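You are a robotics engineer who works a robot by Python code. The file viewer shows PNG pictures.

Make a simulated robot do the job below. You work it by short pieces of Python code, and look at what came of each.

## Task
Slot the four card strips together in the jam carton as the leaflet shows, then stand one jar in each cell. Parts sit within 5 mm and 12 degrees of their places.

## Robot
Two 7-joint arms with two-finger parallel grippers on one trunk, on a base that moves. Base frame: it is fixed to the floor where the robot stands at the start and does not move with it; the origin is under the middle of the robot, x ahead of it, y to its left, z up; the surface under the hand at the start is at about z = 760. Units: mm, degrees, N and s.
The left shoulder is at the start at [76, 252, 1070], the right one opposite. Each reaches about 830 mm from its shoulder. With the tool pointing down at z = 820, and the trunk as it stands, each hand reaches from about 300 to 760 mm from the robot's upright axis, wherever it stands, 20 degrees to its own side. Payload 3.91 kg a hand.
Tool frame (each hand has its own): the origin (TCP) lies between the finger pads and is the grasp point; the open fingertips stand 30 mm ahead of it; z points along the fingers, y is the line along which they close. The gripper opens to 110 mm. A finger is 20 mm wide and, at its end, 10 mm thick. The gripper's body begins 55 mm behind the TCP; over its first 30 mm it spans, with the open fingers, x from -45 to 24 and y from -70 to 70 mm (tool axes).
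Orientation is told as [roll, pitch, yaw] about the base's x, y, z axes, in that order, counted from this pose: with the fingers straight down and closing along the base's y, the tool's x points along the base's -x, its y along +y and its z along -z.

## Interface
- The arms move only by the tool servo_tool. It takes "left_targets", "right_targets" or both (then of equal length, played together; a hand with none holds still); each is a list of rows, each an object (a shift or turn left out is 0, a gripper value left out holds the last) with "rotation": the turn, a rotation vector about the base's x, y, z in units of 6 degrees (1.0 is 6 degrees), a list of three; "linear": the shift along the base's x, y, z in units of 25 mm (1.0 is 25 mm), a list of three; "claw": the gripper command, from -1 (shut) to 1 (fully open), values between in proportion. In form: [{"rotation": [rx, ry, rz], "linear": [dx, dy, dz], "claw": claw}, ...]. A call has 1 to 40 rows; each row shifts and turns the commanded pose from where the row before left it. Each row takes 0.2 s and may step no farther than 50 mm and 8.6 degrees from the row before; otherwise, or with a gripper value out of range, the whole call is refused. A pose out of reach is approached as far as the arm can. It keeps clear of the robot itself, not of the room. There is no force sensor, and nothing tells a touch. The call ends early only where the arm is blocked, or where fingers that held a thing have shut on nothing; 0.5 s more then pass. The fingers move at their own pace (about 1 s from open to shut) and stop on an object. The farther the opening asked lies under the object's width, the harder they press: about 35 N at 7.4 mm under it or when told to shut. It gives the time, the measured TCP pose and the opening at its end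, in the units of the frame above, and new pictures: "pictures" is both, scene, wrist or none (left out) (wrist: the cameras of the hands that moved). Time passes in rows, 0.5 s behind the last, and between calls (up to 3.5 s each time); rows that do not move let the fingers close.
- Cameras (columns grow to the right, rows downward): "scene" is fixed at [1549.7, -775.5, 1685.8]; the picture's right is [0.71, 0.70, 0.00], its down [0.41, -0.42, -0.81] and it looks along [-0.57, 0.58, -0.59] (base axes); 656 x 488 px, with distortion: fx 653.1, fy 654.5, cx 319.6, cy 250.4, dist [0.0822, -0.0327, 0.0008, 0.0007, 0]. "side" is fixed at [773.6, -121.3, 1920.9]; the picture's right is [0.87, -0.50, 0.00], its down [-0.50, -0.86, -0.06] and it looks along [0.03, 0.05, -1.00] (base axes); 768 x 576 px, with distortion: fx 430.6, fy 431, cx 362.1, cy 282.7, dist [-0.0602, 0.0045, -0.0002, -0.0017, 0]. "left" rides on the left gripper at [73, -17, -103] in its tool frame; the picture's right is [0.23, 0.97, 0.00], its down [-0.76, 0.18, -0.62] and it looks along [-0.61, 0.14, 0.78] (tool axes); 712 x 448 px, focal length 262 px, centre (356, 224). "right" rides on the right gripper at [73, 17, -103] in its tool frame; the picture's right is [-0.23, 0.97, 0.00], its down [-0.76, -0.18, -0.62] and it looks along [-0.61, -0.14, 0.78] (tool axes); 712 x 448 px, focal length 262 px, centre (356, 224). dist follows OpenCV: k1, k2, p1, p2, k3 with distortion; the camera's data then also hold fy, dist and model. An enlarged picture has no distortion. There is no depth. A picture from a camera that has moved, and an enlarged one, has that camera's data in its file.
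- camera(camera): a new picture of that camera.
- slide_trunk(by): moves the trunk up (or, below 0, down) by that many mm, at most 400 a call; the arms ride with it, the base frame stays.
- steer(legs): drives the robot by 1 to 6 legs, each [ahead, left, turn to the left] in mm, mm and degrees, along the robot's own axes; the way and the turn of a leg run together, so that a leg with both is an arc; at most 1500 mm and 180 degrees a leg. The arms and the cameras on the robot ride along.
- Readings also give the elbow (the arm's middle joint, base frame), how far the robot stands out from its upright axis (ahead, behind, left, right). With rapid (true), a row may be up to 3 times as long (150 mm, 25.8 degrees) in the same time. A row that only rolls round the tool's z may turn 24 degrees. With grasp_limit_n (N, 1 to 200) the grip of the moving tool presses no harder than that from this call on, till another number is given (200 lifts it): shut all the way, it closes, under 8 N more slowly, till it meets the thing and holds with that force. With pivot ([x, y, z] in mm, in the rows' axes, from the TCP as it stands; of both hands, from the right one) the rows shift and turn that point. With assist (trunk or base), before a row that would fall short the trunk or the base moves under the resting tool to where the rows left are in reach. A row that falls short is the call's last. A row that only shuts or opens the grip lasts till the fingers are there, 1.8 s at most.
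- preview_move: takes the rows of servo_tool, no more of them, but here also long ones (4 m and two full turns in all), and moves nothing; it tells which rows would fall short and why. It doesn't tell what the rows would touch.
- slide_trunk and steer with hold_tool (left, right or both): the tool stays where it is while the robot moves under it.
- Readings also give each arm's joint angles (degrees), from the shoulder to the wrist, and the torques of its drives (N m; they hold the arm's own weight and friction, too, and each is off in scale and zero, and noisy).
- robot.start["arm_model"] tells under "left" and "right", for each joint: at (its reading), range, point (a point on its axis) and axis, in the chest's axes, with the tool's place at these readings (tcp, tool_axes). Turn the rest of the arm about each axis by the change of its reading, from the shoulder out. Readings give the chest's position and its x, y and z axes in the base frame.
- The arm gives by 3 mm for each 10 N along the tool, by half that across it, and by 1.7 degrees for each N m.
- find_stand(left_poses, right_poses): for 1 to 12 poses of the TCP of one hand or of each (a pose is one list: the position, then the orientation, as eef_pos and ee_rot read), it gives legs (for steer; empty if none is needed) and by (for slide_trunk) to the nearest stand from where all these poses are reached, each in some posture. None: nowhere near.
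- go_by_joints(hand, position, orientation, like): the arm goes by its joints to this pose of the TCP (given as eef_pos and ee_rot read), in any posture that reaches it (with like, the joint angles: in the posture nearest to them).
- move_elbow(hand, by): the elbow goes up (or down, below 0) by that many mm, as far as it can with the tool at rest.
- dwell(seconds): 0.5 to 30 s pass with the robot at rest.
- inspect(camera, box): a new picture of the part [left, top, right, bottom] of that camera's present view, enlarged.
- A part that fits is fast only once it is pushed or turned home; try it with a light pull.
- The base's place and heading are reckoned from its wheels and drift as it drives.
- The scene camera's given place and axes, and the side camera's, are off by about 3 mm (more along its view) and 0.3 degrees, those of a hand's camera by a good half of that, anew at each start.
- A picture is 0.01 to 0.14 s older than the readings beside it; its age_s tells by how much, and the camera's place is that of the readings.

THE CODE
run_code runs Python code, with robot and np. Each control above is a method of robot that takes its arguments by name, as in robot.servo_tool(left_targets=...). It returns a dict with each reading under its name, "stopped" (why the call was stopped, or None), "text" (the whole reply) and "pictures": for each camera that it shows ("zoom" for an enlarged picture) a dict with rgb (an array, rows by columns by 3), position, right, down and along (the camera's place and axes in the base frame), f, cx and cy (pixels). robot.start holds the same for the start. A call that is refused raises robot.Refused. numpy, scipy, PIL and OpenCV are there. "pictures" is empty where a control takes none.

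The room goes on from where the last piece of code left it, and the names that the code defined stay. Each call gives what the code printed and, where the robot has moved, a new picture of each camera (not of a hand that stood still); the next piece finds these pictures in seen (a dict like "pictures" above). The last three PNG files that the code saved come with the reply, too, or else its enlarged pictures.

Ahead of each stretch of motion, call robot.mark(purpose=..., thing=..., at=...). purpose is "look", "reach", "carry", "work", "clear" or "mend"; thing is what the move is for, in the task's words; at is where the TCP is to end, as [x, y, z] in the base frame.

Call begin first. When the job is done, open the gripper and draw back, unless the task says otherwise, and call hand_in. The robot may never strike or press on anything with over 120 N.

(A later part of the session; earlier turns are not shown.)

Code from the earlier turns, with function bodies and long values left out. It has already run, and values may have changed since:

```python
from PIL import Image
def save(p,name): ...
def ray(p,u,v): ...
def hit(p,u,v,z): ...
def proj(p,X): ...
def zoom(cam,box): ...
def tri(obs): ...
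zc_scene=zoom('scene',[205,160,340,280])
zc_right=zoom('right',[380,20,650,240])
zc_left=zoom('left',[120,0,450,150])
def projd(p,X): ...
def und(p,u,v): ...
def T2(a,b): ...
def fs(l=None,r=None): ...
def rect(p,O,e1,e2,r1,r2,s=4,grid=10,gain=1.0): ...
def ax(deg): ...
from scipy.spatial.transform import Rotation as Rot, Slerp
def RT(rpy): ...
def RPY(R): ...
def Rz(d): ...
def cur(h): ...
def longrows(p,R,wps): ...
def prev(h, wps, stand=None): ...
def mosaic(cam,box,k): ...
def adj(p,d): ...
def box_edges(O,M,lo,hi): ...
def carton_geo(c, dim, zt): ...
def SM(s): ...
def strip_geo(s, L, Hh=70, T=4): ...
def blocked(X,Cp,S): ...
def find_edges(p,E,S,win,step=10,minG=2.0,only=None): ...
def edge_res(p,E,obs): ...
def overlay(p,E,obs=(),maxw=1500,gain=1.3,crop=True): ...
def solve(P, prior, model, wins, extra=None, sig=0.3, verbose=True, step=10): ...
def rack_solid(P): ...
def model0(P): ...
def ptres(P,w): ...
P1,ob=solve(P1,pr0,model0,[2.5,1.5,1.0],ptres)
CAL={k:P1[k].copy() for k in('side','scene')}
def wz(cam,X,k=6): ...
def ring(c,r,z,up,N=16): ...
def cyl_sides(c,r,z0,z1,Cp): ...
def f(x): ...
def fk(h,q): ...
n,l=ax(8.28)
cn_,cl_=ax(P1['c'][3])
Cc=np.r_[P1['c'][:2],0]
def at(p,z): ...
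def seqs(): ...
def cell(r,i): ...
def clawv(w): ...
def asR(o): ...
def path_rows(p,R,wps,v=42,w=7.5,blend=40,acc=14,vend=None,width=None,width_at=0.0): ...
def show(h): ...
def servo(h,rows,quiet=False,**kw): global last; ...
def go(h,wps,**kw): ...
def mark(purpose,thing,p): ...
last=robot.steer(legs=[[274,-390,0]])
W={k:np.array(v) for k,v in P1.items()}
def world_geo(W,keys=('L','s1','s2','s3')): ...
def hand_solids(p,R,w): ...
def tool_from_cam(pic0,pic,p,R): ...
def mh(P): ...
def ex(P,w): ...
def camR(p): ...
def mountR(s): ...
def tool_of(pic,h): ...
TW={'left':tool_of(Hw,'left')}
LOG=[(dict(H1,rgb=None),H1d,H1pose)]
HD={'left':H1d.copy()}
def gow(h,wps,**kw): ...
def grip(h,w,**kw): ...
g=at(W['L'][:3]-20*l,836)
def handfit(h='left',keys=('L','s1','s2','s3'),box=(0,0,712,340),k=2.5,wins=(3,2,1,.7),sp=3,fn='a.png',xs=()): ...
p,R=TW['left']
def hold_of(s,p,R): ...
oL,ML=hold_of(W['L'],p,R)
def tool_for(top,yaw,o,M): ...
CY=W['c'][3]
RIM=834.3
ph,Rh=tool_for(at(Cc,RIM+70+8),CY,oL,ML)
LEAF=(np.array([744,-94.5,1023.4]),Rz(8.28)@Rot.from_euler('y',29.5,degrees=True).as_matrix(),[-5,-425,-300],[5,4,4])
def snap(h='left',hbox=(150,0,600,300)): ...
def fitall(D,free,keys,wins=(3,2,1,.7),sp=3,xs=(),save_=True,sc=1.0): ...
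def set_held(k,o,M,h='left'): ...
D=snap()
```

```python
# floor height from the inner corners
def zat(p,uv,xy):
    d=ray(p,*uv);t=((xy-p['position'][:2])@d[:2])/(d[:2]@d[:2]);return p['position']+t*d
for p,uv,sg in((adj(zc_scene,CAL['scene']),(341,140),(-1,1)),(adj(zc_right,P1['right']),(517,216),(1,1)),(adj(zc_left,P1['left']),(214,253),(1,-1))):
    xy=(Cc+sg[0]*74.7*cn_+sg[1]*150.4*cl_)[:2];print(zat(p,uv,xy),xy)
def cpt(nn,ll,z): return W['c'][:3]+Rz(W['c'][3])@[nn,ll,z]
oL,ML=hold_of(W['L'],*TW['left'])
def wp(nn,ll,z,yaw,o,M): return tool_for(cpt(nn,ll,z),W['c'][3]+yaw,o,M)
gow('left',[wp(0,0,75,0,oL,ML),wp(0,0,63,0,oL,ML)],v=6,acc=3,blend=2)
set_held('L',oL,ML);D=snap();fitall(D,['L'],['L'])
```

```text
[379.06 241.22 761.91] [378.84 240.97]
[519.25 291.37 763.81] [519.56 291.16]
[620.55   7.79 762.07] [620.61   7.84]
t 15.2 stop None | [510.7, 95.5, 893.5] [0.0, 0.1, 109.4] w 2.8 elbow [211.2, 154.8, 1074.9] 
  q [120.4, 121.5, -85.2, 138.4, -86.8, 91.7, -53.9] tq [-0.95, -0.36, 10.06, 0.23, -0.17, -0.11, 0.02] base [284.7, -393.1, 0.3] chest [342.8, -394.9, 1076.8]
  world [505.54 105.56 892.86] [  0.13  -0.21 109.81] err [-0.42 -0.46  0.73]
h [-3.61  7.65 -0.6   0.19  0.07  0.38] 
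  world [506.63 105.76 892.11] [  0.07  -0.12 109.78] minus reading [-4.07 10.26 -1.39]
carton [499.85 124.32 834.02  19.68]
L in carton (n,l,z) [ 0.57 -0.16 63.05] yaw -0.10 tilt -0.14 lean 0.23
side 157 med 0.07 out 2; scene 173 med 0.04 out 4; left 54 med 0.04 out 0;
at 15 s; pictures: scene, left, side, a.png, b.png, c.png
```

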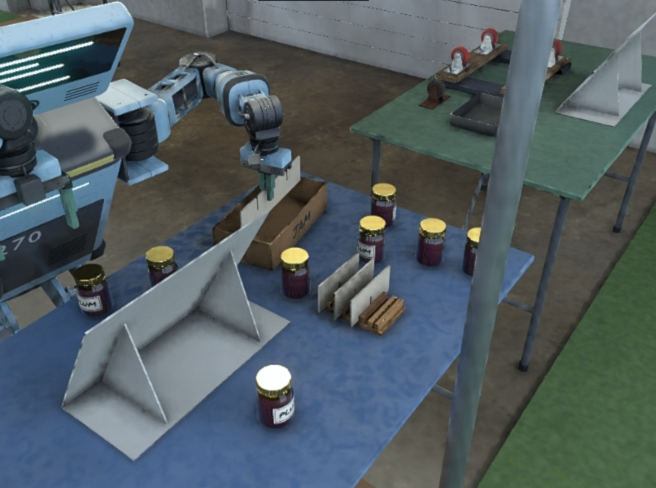

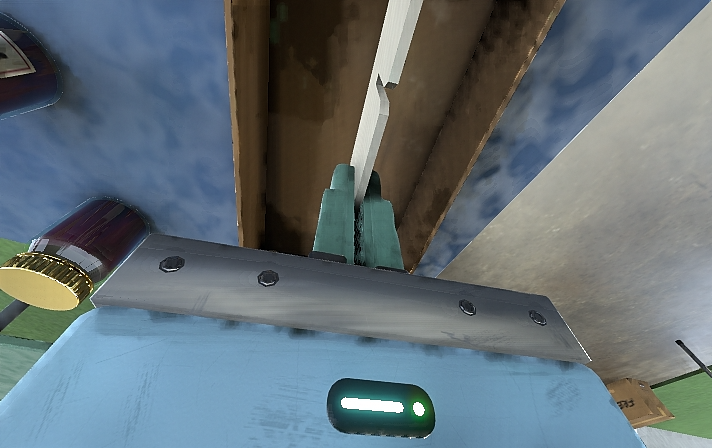

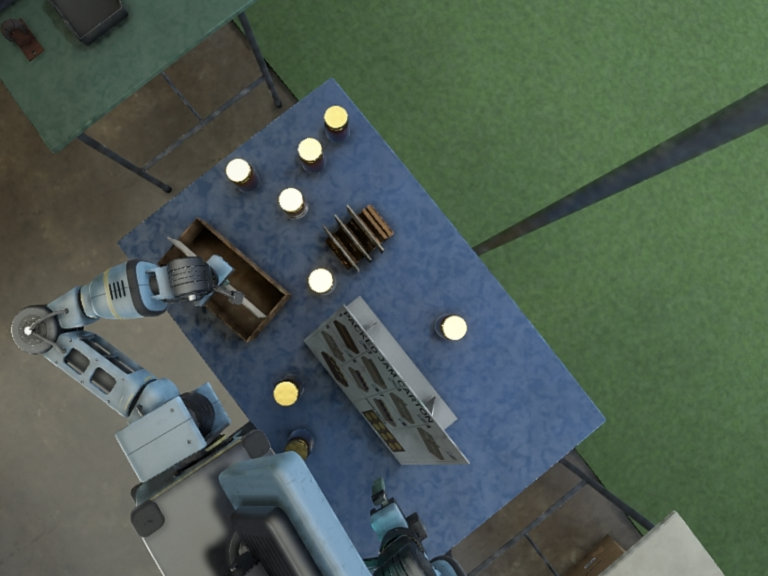

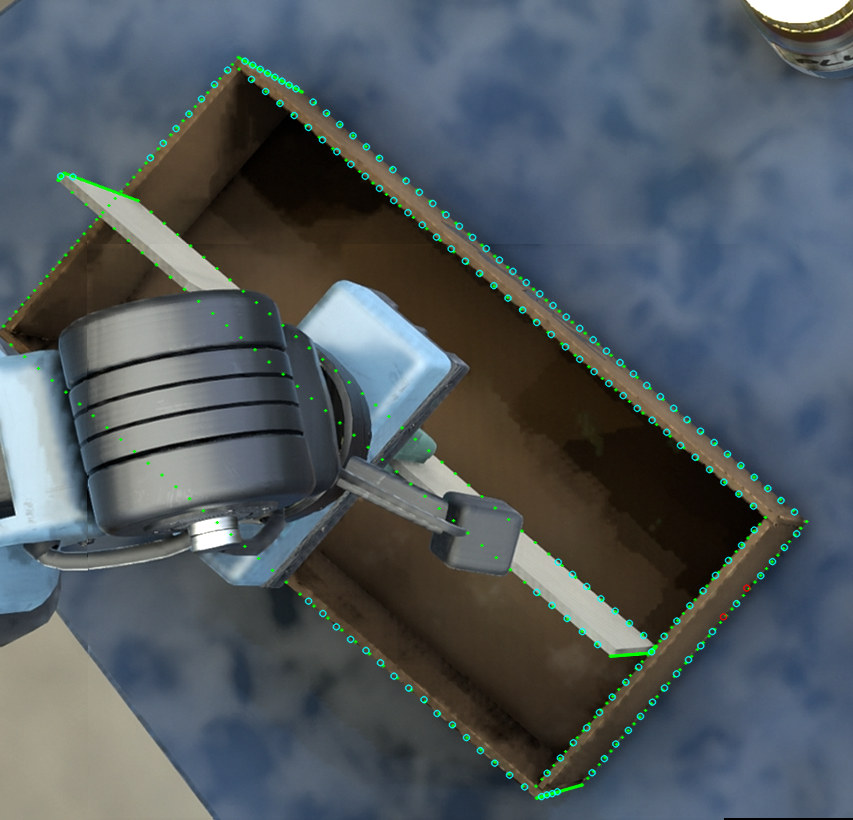

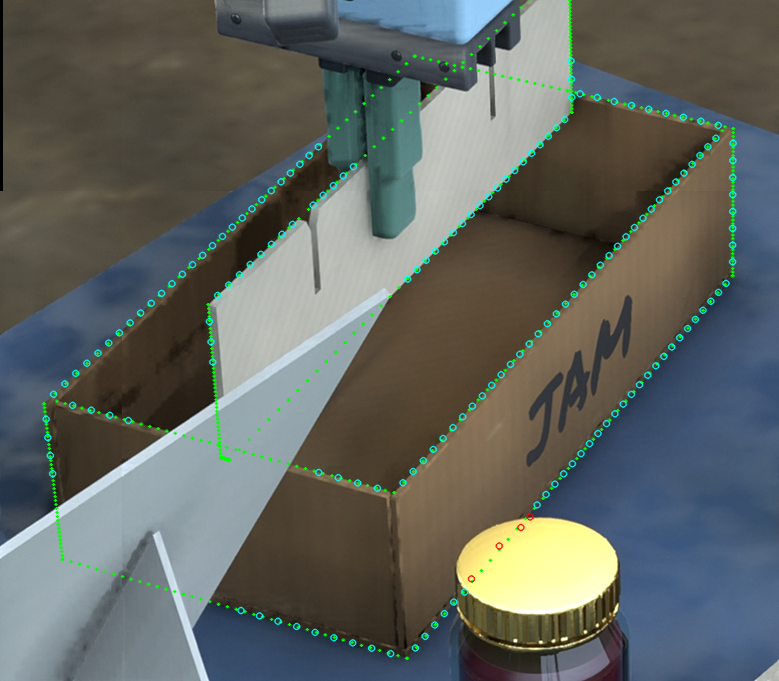

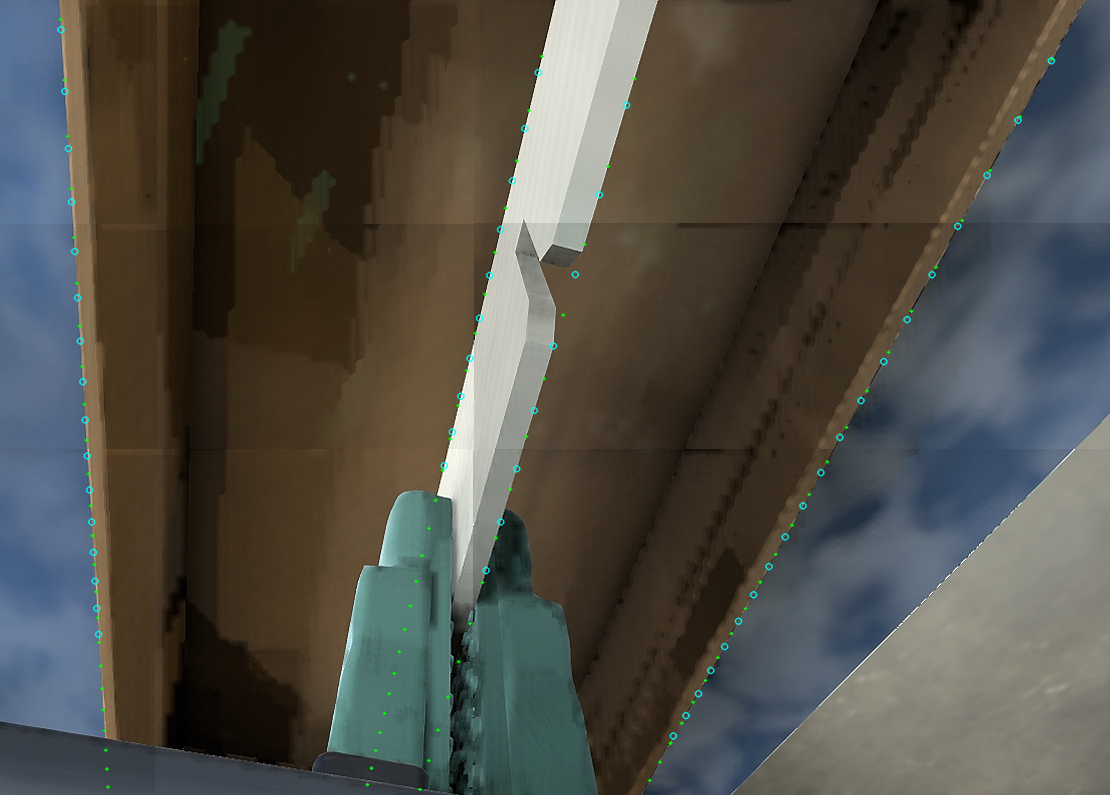

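```python
def hand_solids(p,R,w):
    S=[(p,R,[-28,-66,-90],[25,66,-53]),(p,R,[-36,-36,-215],[36,36,-90])]
    for s in(-1,1):
        a,b=sorted([s*(w/2-1),s*(w/2+15)]);S.append((p,R,[-11.5,a,-55],[11.5,b,31.5]))
    return S
oL,ML=hold_of(W['L'],*TW['left']);print(oL)
gow('left',[wp(0,0,1.5,0,oL,ML)],v=12,acc=4,vend=3)
set_held('L',oL,ML);D=snap();fitall(D,['L'],['L'])
```

```text
[-19.61  -0.46  -4.91]
t 17.3 stop None | [510.7, 97.3, 832.7] [-0.3, -0.2, 109.4] w 2.8 elbow [212.9, 158.9, 1075.1] 
  q [117.4, 120.6, -96.9, 138.0, -96.9, 80.8, -53.1] tq [-0.98, 0.16, 10.11, 1.63, -0.2, -0.01, -0.02] base [284.7, -393.1, 0.3] chest [342.2, -394.4, 1076.0]
  world [507.84 106.28 829.71] [ -0.24  -0.41 109.74] err [ 1.75  0.53 -0.81]
h [-3.94  7.52  1.01  0.2  -0.01  0.49] 
  world [507.52 106.09 831.27] [ -0.32  -0.39 109.85] minus reading [-3.18  8.79 -1.43]
carton [499.55 125.12 834.02  19.68]
L in carton (n,l,z) [1.19 0.52 1.33] yaw 0.04 tilt 0.10 lean -0.16
side 185 med 0.07 out 1; scene 161 med 0.04 out 2; left 37 med 0.02 out 0;
at 17 s; pictures: scene, left, side, a.png, b.png, c.png
```

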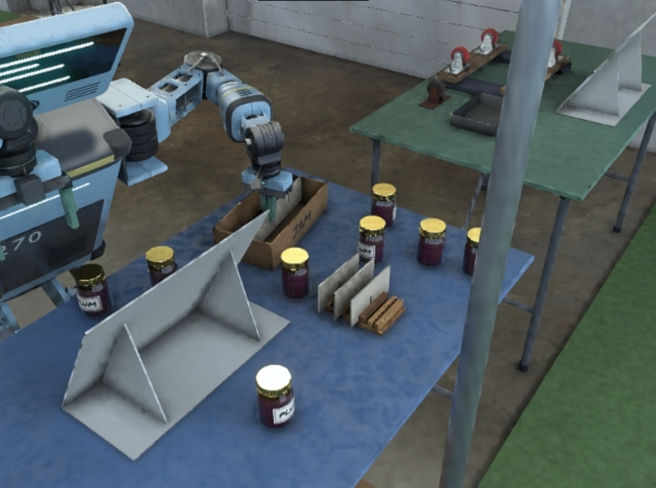

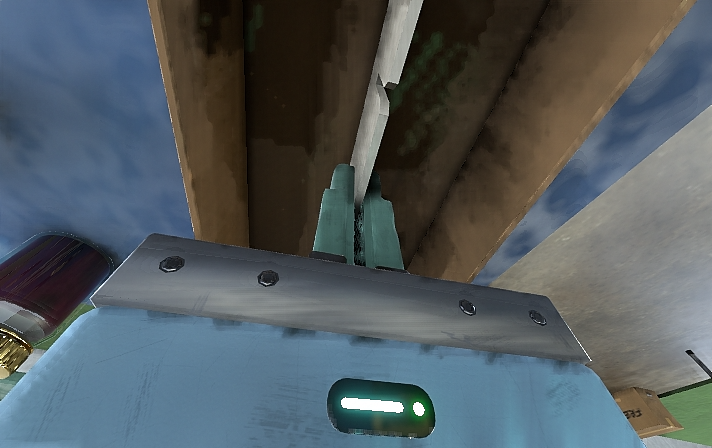

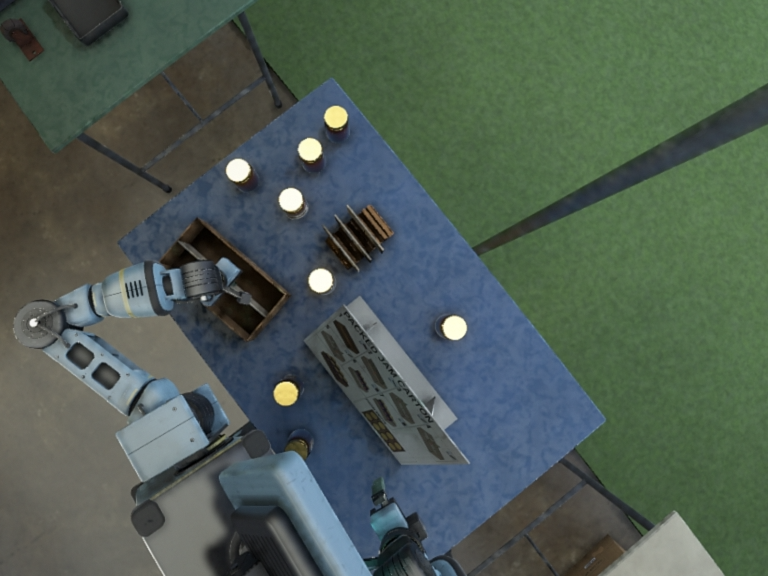

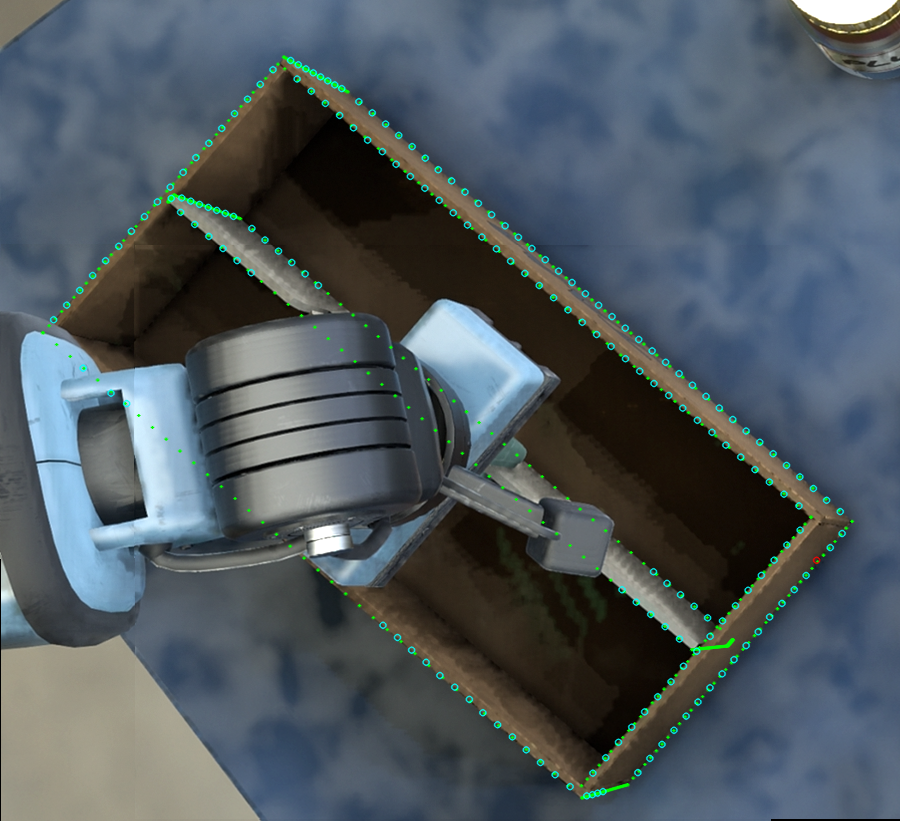

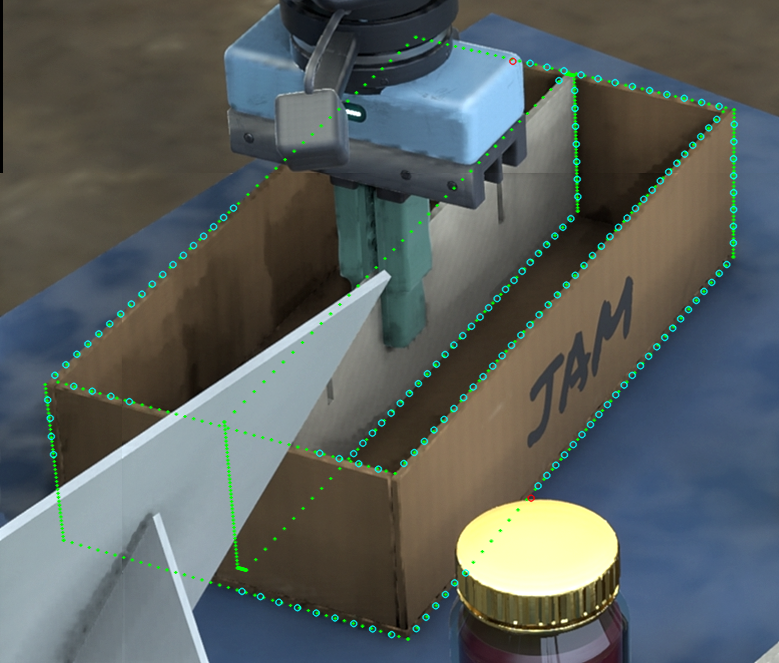

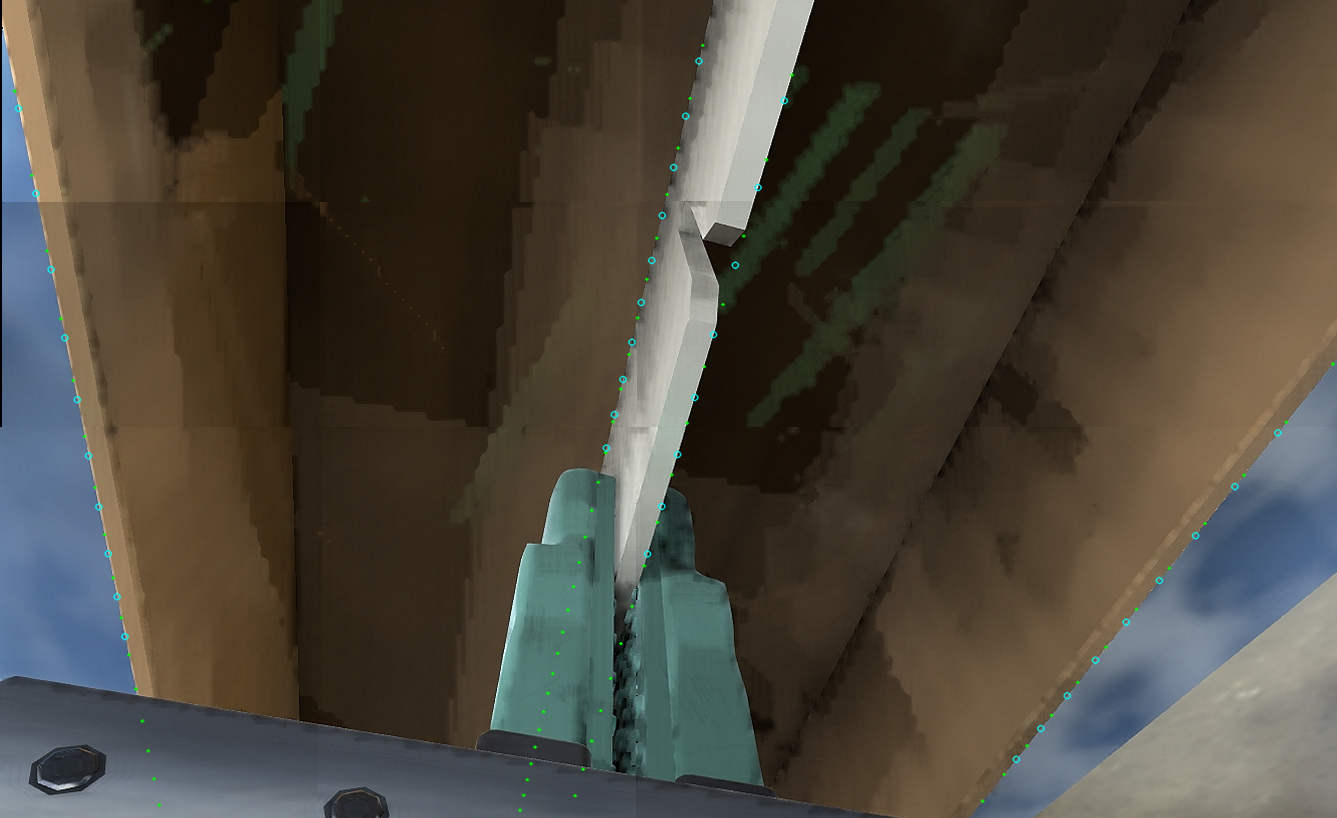

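```python
def nudge(dn,dl,dz,rot=(0,0,0),N=2,h='left'):
    M=Rz(W['c'][3]);d=M@[dn,dl,dz];r=M@np.array(rot,float)
    p,R=TW[h]
    servo(h,[{'linear':[float(x) for x in d/25/N],'rotation':[float(x) for x in r/6/N]}]*N)
    TW[h]=(p+d,Rot.from_rotvec(r,degrees=True).as_matrix()@R)
oL,ML=hold_of(W['L'],*TW['left']);print(oL)
nudge(-1.25,-0.55,-1.9)
set_held('L',oL,ML);D=snap();fitall(D,['L'],['L'],save_=False)
Image.fromarray(D['scene']['rgb']).save('a.png')
```

```text
[-21.15  -0.18  -3.94]
t 17.9 stop None | [509.9, 95.6, 829.4] [-0.2, -0.1, 109.4] w 2.8 elbow [211.3, 157.2, 1074.7] 
  q [117.2, 120.7, -97.4, 138.1, -97.2, 80.3, -53.1] tq [-0.41, 0.14, 10.18, 1.51, -0.23, 0.04, -0.05] base [284.7, -393.1, 0.3] chest [342.1, -394.5, 1076.0]
h [-4.32  7.38  0.18  0.22 -0.03  0.36] 
  world [505.84 106.22 829.03] [ -0.36  -0.31 109.87] minus reading [-4.06 10.62 -0.37]
carton [499.56 125.12 834.03  19.68]
L in carton (n,l,z) [-0.2  -0.02 -0.48] yaw 0.01 tilt 0.12 lean -0.14
side 186 med 0.07 out 4; scene 160 med 0.05 out 2; left 34 med 0.02 out 0;
at 18 s; pictures: scene, side, a.png
```

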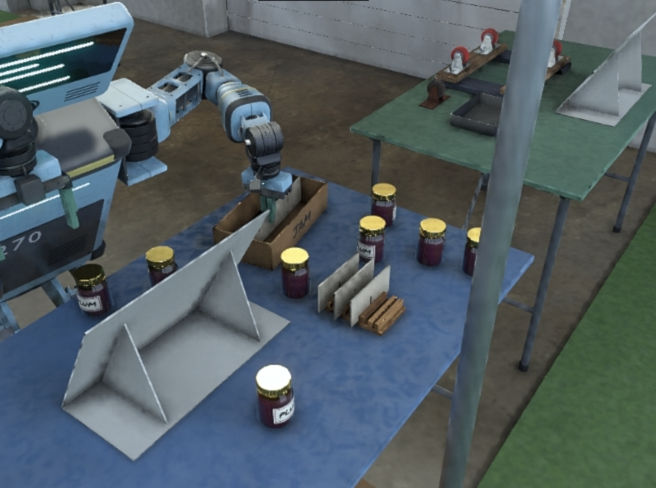

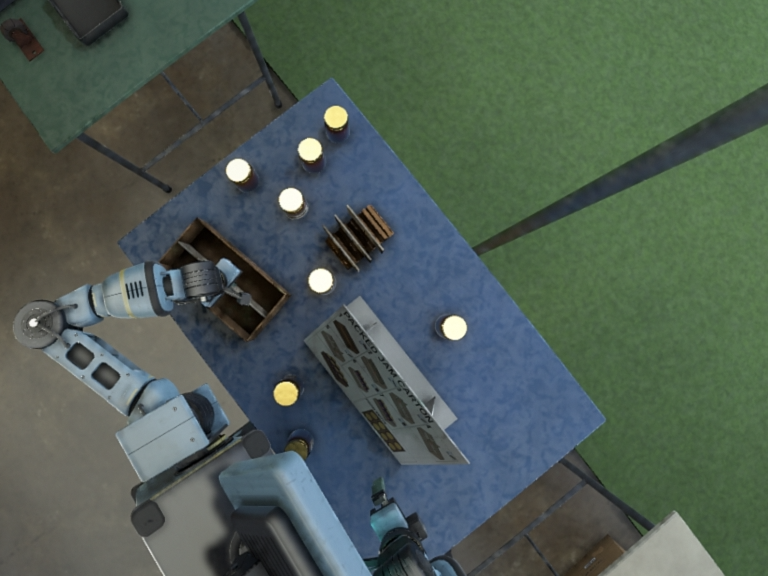

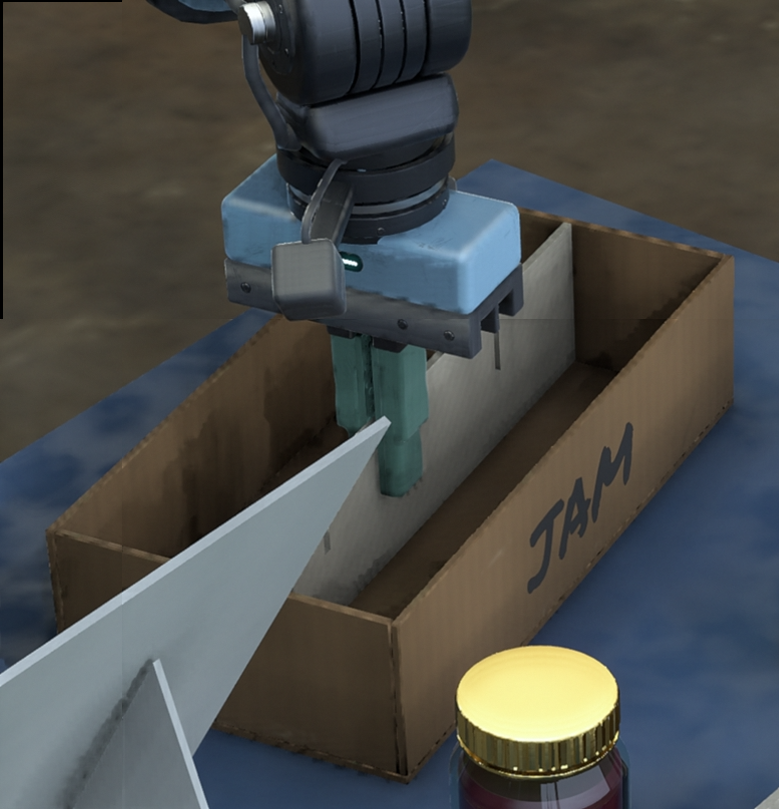

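```python
nudge(0.1,0,-2.4)
W['L'][2]-=1.4;D=snap();fitall(D,['L'],['L'],save_=False)
Image.fromarray(D['scene']['rgb']).save('a.png')
```

```text
t 18.4 stop None | [509.8, 95.5, 829.0] [-0.3, 0.0, 109.3] w 2.8 elbow [209.9, 158.1, 1074.5] 
  q [117.2, 120.8, -97.5, 138.1, -97.2, 80.0, -53.2] tq [-2.12, 0.37, 7.31, 2.51, 0.2, -0.07, -0.02] base [284.7, -393.1, 0.3] chest [342.0, -394.6, 1076.1]
h [-3.59  7.65  0.65  0.22  0.04  0.34] 
  world [505.89 106.23 827.91] [ -0.43  -0.11 109.81] minus reading [-3.91 10.73 -1.09]
carton [499.59 125.04 834.02  19.68]
L in carton (n,l,z) [-0.2  -0.09 -1.89] yaw -0.03 tilt -0.09 lean -0.18
side 187 med 0.06 out 6; scene 160 med 0.04 out 1; left 34 med 0.02 out 0;
at 18 s; pictures: scene, side, a.png
```

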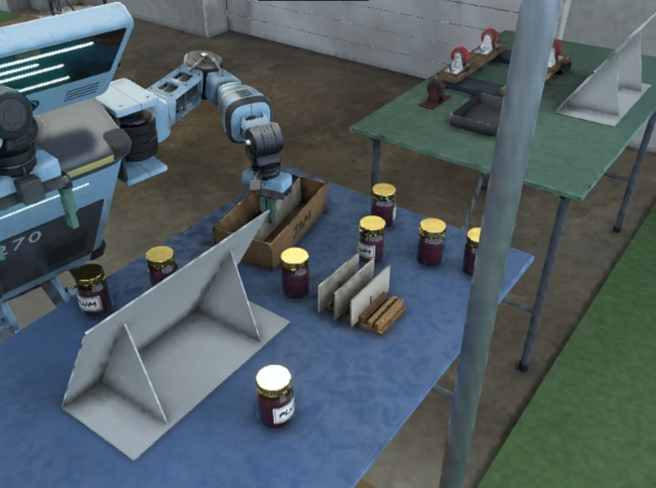

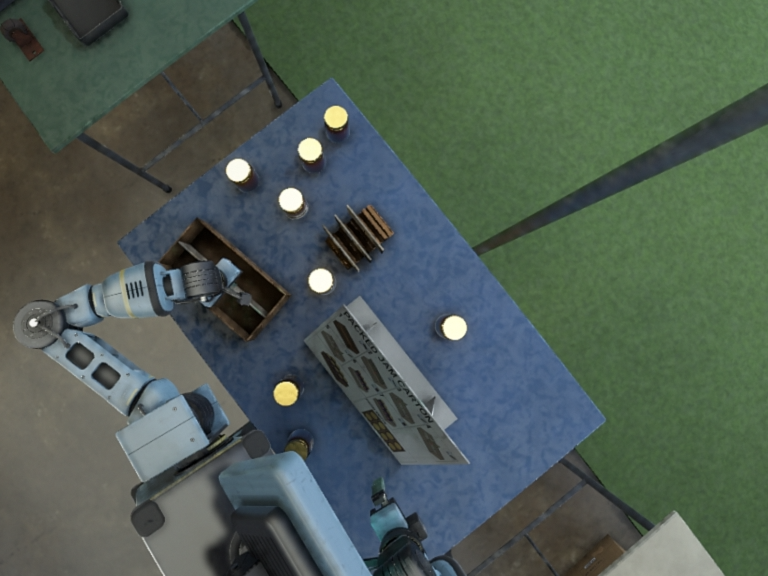

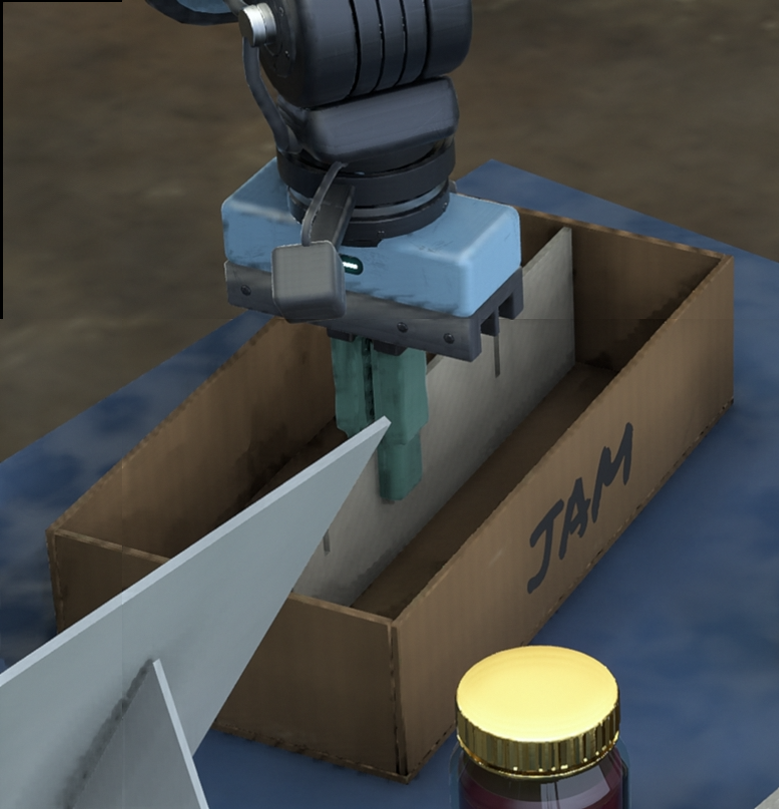

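```python
mark('clear','long card strip',TW['left'][0]+[0,0,70])
grip('left',13)
D=snap();fitall(D,['L'],['L'],save_=False)
Image.fromarray(D['hand']['rgb']).save('a.png')
```

```text
t 19.0 stop None | [511.2, 95.9, 827.6] [-0.4, 0.0, 109.4] w 12.8 elbow [209.9, 158.1, 1074.5] 
  q [117.1, 120.9, -97.9, 138.1, -97.6, 79.6, -53.1] tq [-1.14, -0.04, 10.71, 1.56, -0.22, 0.12, 0.0] base [284.7, -393.1, 0.3] chest [342.2, -394.5, 1076.0]
  world [505.99 106.02 826.91] [ -0.48  -0.12 109.88]
h [-4.71  7.26 -0.51  0.29 -0.2   0.26] 
  world [505.4  105.82 825.67] [ -0.73  -0.11 109.8 ] minus reading [-5.8   9.92 -1.93]
carton [499.57 124.99 834.03  19.68]
L in carton (n,l,z) [-0.67 -3.02 -1.72] yaw 0.01 tilt -0.15 lean -0.53
side 184 med 0.08 out 8; scene 160 med 0.04 out 5; left 38 med 0.05 out 0;
at 19 s; pictures: scene, left, side, a.png
```

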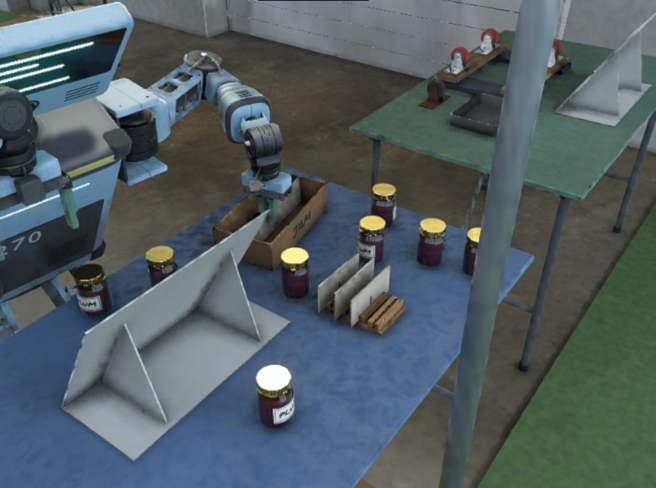

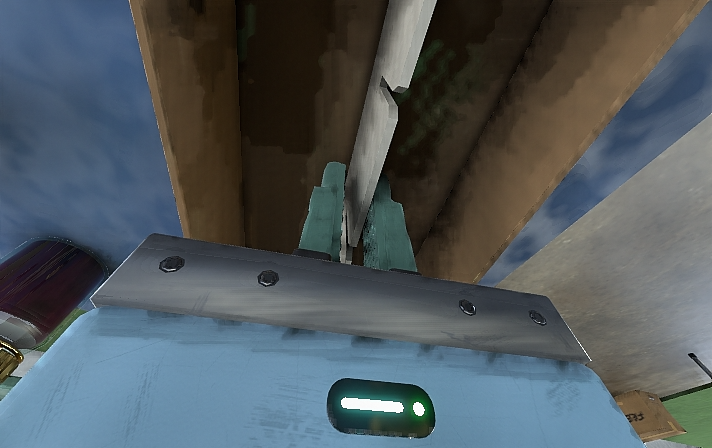

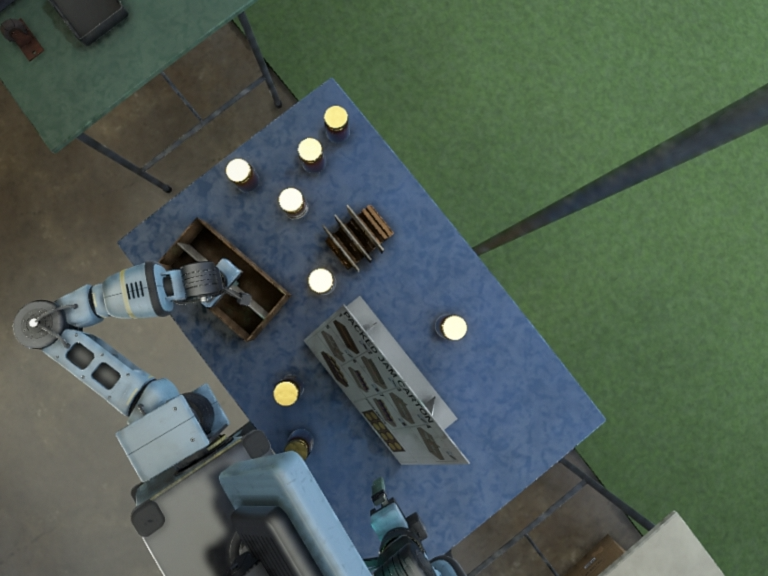

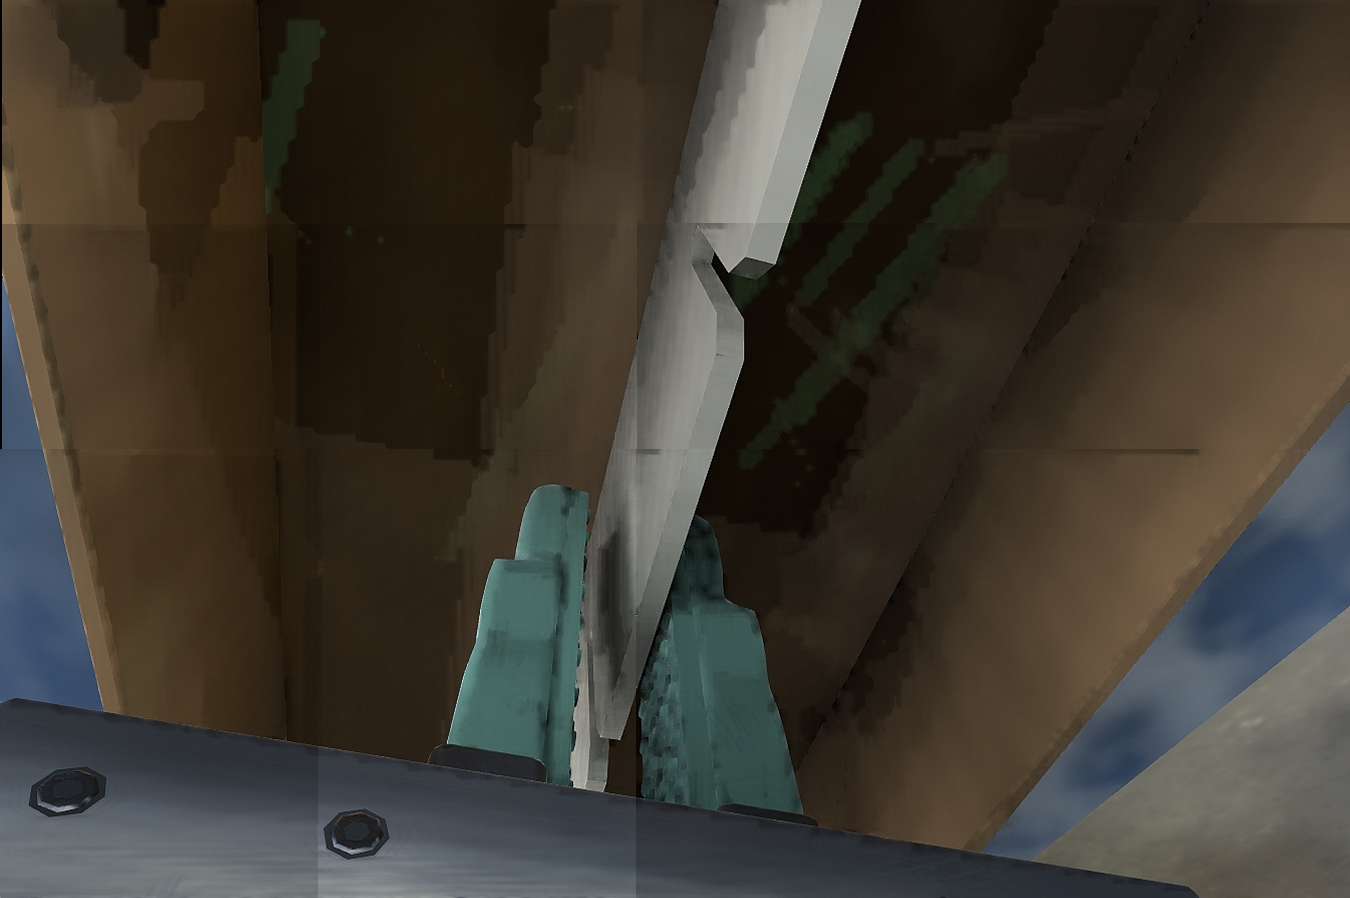

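```python
W['L']=np.r_[cpt(-4.2,-0.1,-1.8),W['c'][3],0,-3.4];HD['left']=np.array([-3.9,7.5,0.4,.22,0,.36])
fitall(D,['L'],['L'],wins=(2,1.5,1,.7))
print(hold_of(W['L'],*TW['left'])[0])
print(robot.camera(camera='left')['text'])
```

```text
h [-4.97  7.14 -0.46  0.33 -0.29  0.28] 
  world [505.28 105.78 825.7 ] [ -0.83  -0.12 109.82] minus reading [-5.92  9.88 -1.9 ]
carton [499.57 124.99 834.03  19.68]
L in carton (n,l,z) [-4.37  0.33 -1.97] yaw -0.00 tilt -0.14 lean -3.57
side 187 med 0.07 out 2; scene 159 med 0.04 out 2; left 37 med 0.07 out 0; 
[-20.36   3.13  -6.37]
taken
at 19 s; pictures: a.png, b.png, c.png
```

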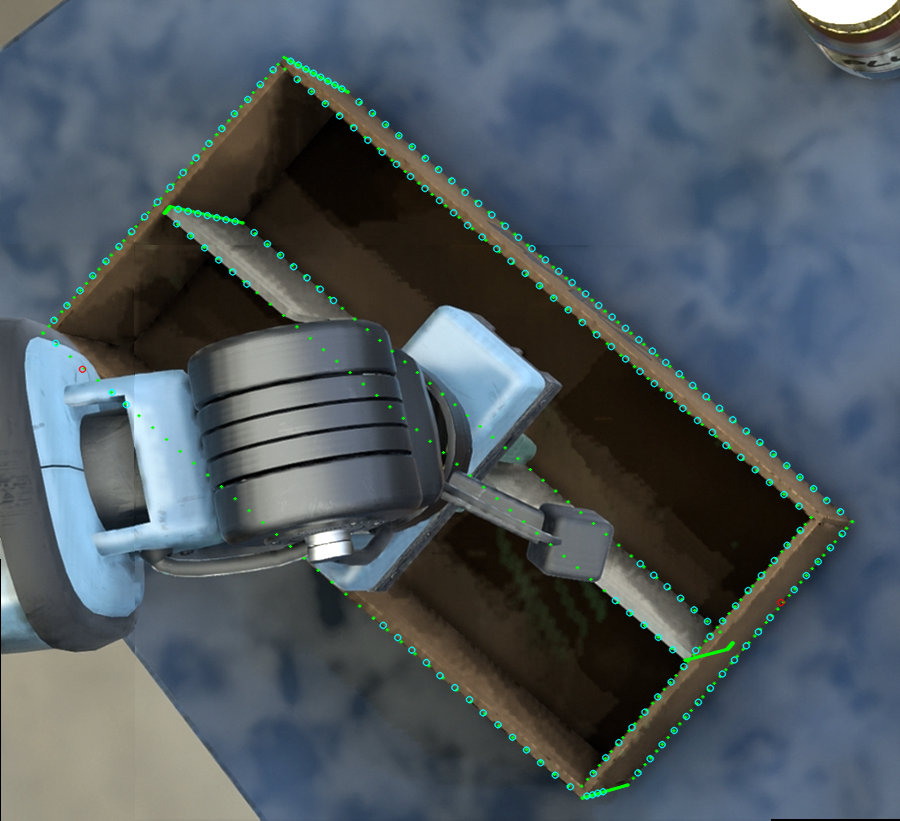

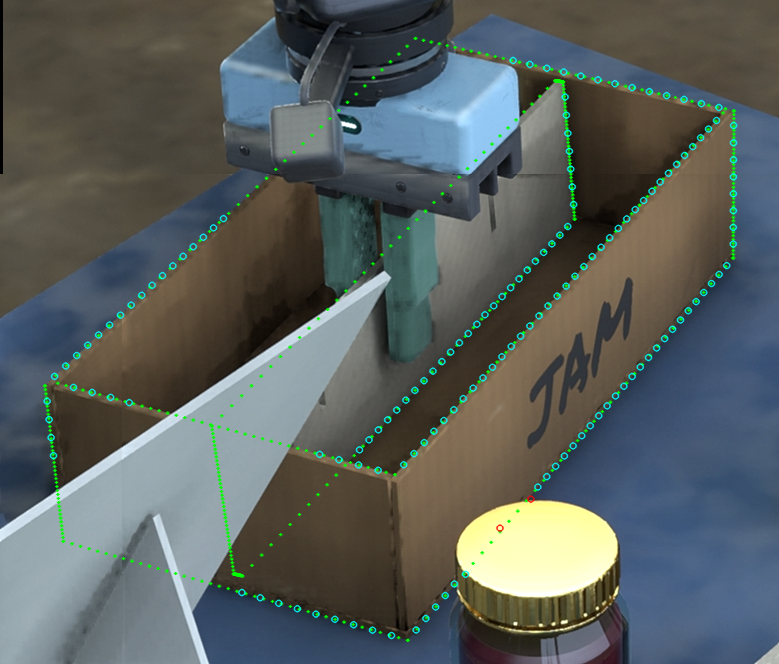

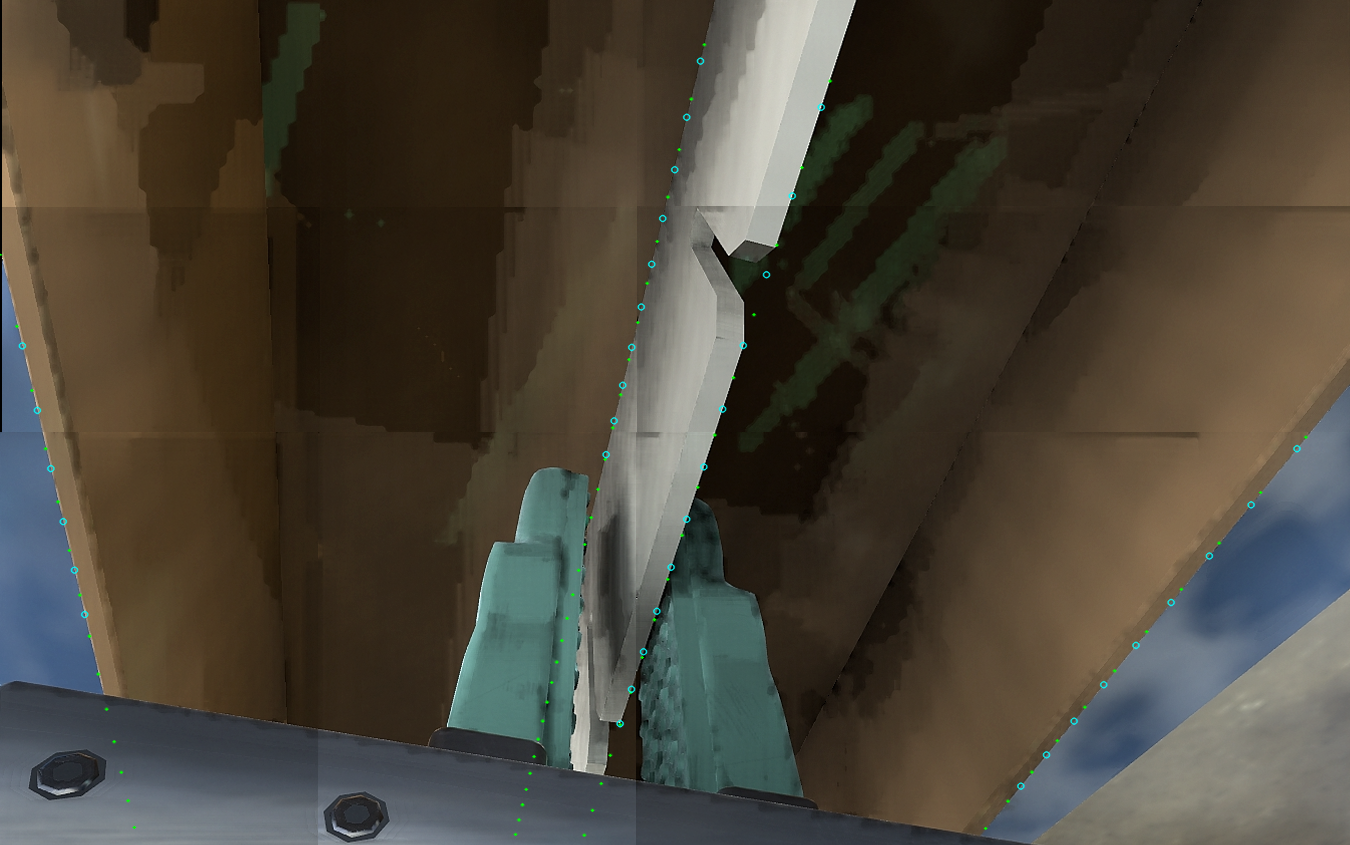

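```python
mark('mend','long card strip',TW['left'][0]+2.2*cn_)
nudge(2.2,0,0,N=5)
a=zoom('left',[290,0,470,270])
last=robot.dwell(seconds=1.5)
b=zoom('left',[290,0,470,270])
D=snap()
for ln in(-1.8,0,4):
    W['L']=np.r_[cpt(ln*1.22,0,-1.8),W['c'][3],0,ln];HD['left']=np.array([-3.9,7.5,0.4,.22,0,.36])
    fitall(D,['L'],['L'],wins=(2,1.5,1,.7),save_=False)
Image.fromarray(np.hstack([a['rgb'],b['rgb']])).save('a.png');Image.fromarray(D['hand']['rgb']).save('b.png')
```

```text
t 20.2 stop None | [511.9, 96.5, 827.0] [-0.4, 0.0, 109.3] w 12.8 elbow [212.3, 157.5, 1072.4] 
  q [117.1, 120.5, -97.8, 137.9, -97.6, 79.6, -53.0] tq [-0.8, -0.04, 10.47, 1.54, -0.11, 0.08, 0.01] base [284.7, -393.1, 0.3] chest [342.2, -394.5, 1076.0]
h [-3.61  7.6  -0.24  0.19  0.08  0.3 ] 
  world [507.22 107.09 825.8 ] [ -0.49  -0.11 109.85] minus reading [-4.58 10.59 -1.2 ]
carton [499.57 125.   834.03  19.68]
L in carton (n,l,z) [ 0.43 -0.18 -1.86] yaw -0.02 tilt -0.10 lean 0.33
side 184 med 0.07 out 1; scene 160 med 0.04 out 2; left 40 med 0.01 out 0; 
h [-3.58  7.61 -0.25  0.19  0.09  0.3 ] 
  world [507.22 107.09 825.8 ] [ -0.48  -0.11 109.85] minus reading [-4.58 10.59 -1.2 ]
carton [499.57 125.   834.03  19.68]
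L in carton (n,l,z) [ 0.44 -0.17 -1.87] yaw -0.02 tilt -0.11 lean 0.35
side 184 med 0.07 out 1; scene 160 med 0.04 out 2; left 40 med 0.02 out 0; 
h [-3.35  7.69 -0.29  0.16  0.16  0.33] 
  world [507.29 107.1  825.78] [ -0.41  -0.11 109.89] minus reading [-4.51 10.6  -1.22]
carton [499.57 125.   834.03  19.69]
L in carton (n,l,z) [ 4.2  -2.86 -1.86] yaw -0.03 tilt -0.09 lean 3.43
side 179 med 0.08 out 6; scene 161 med 0.04 out 5; left 39 med 0.02 out 0;
at 22 s; pictures: scene, side, a.png, b.png
```

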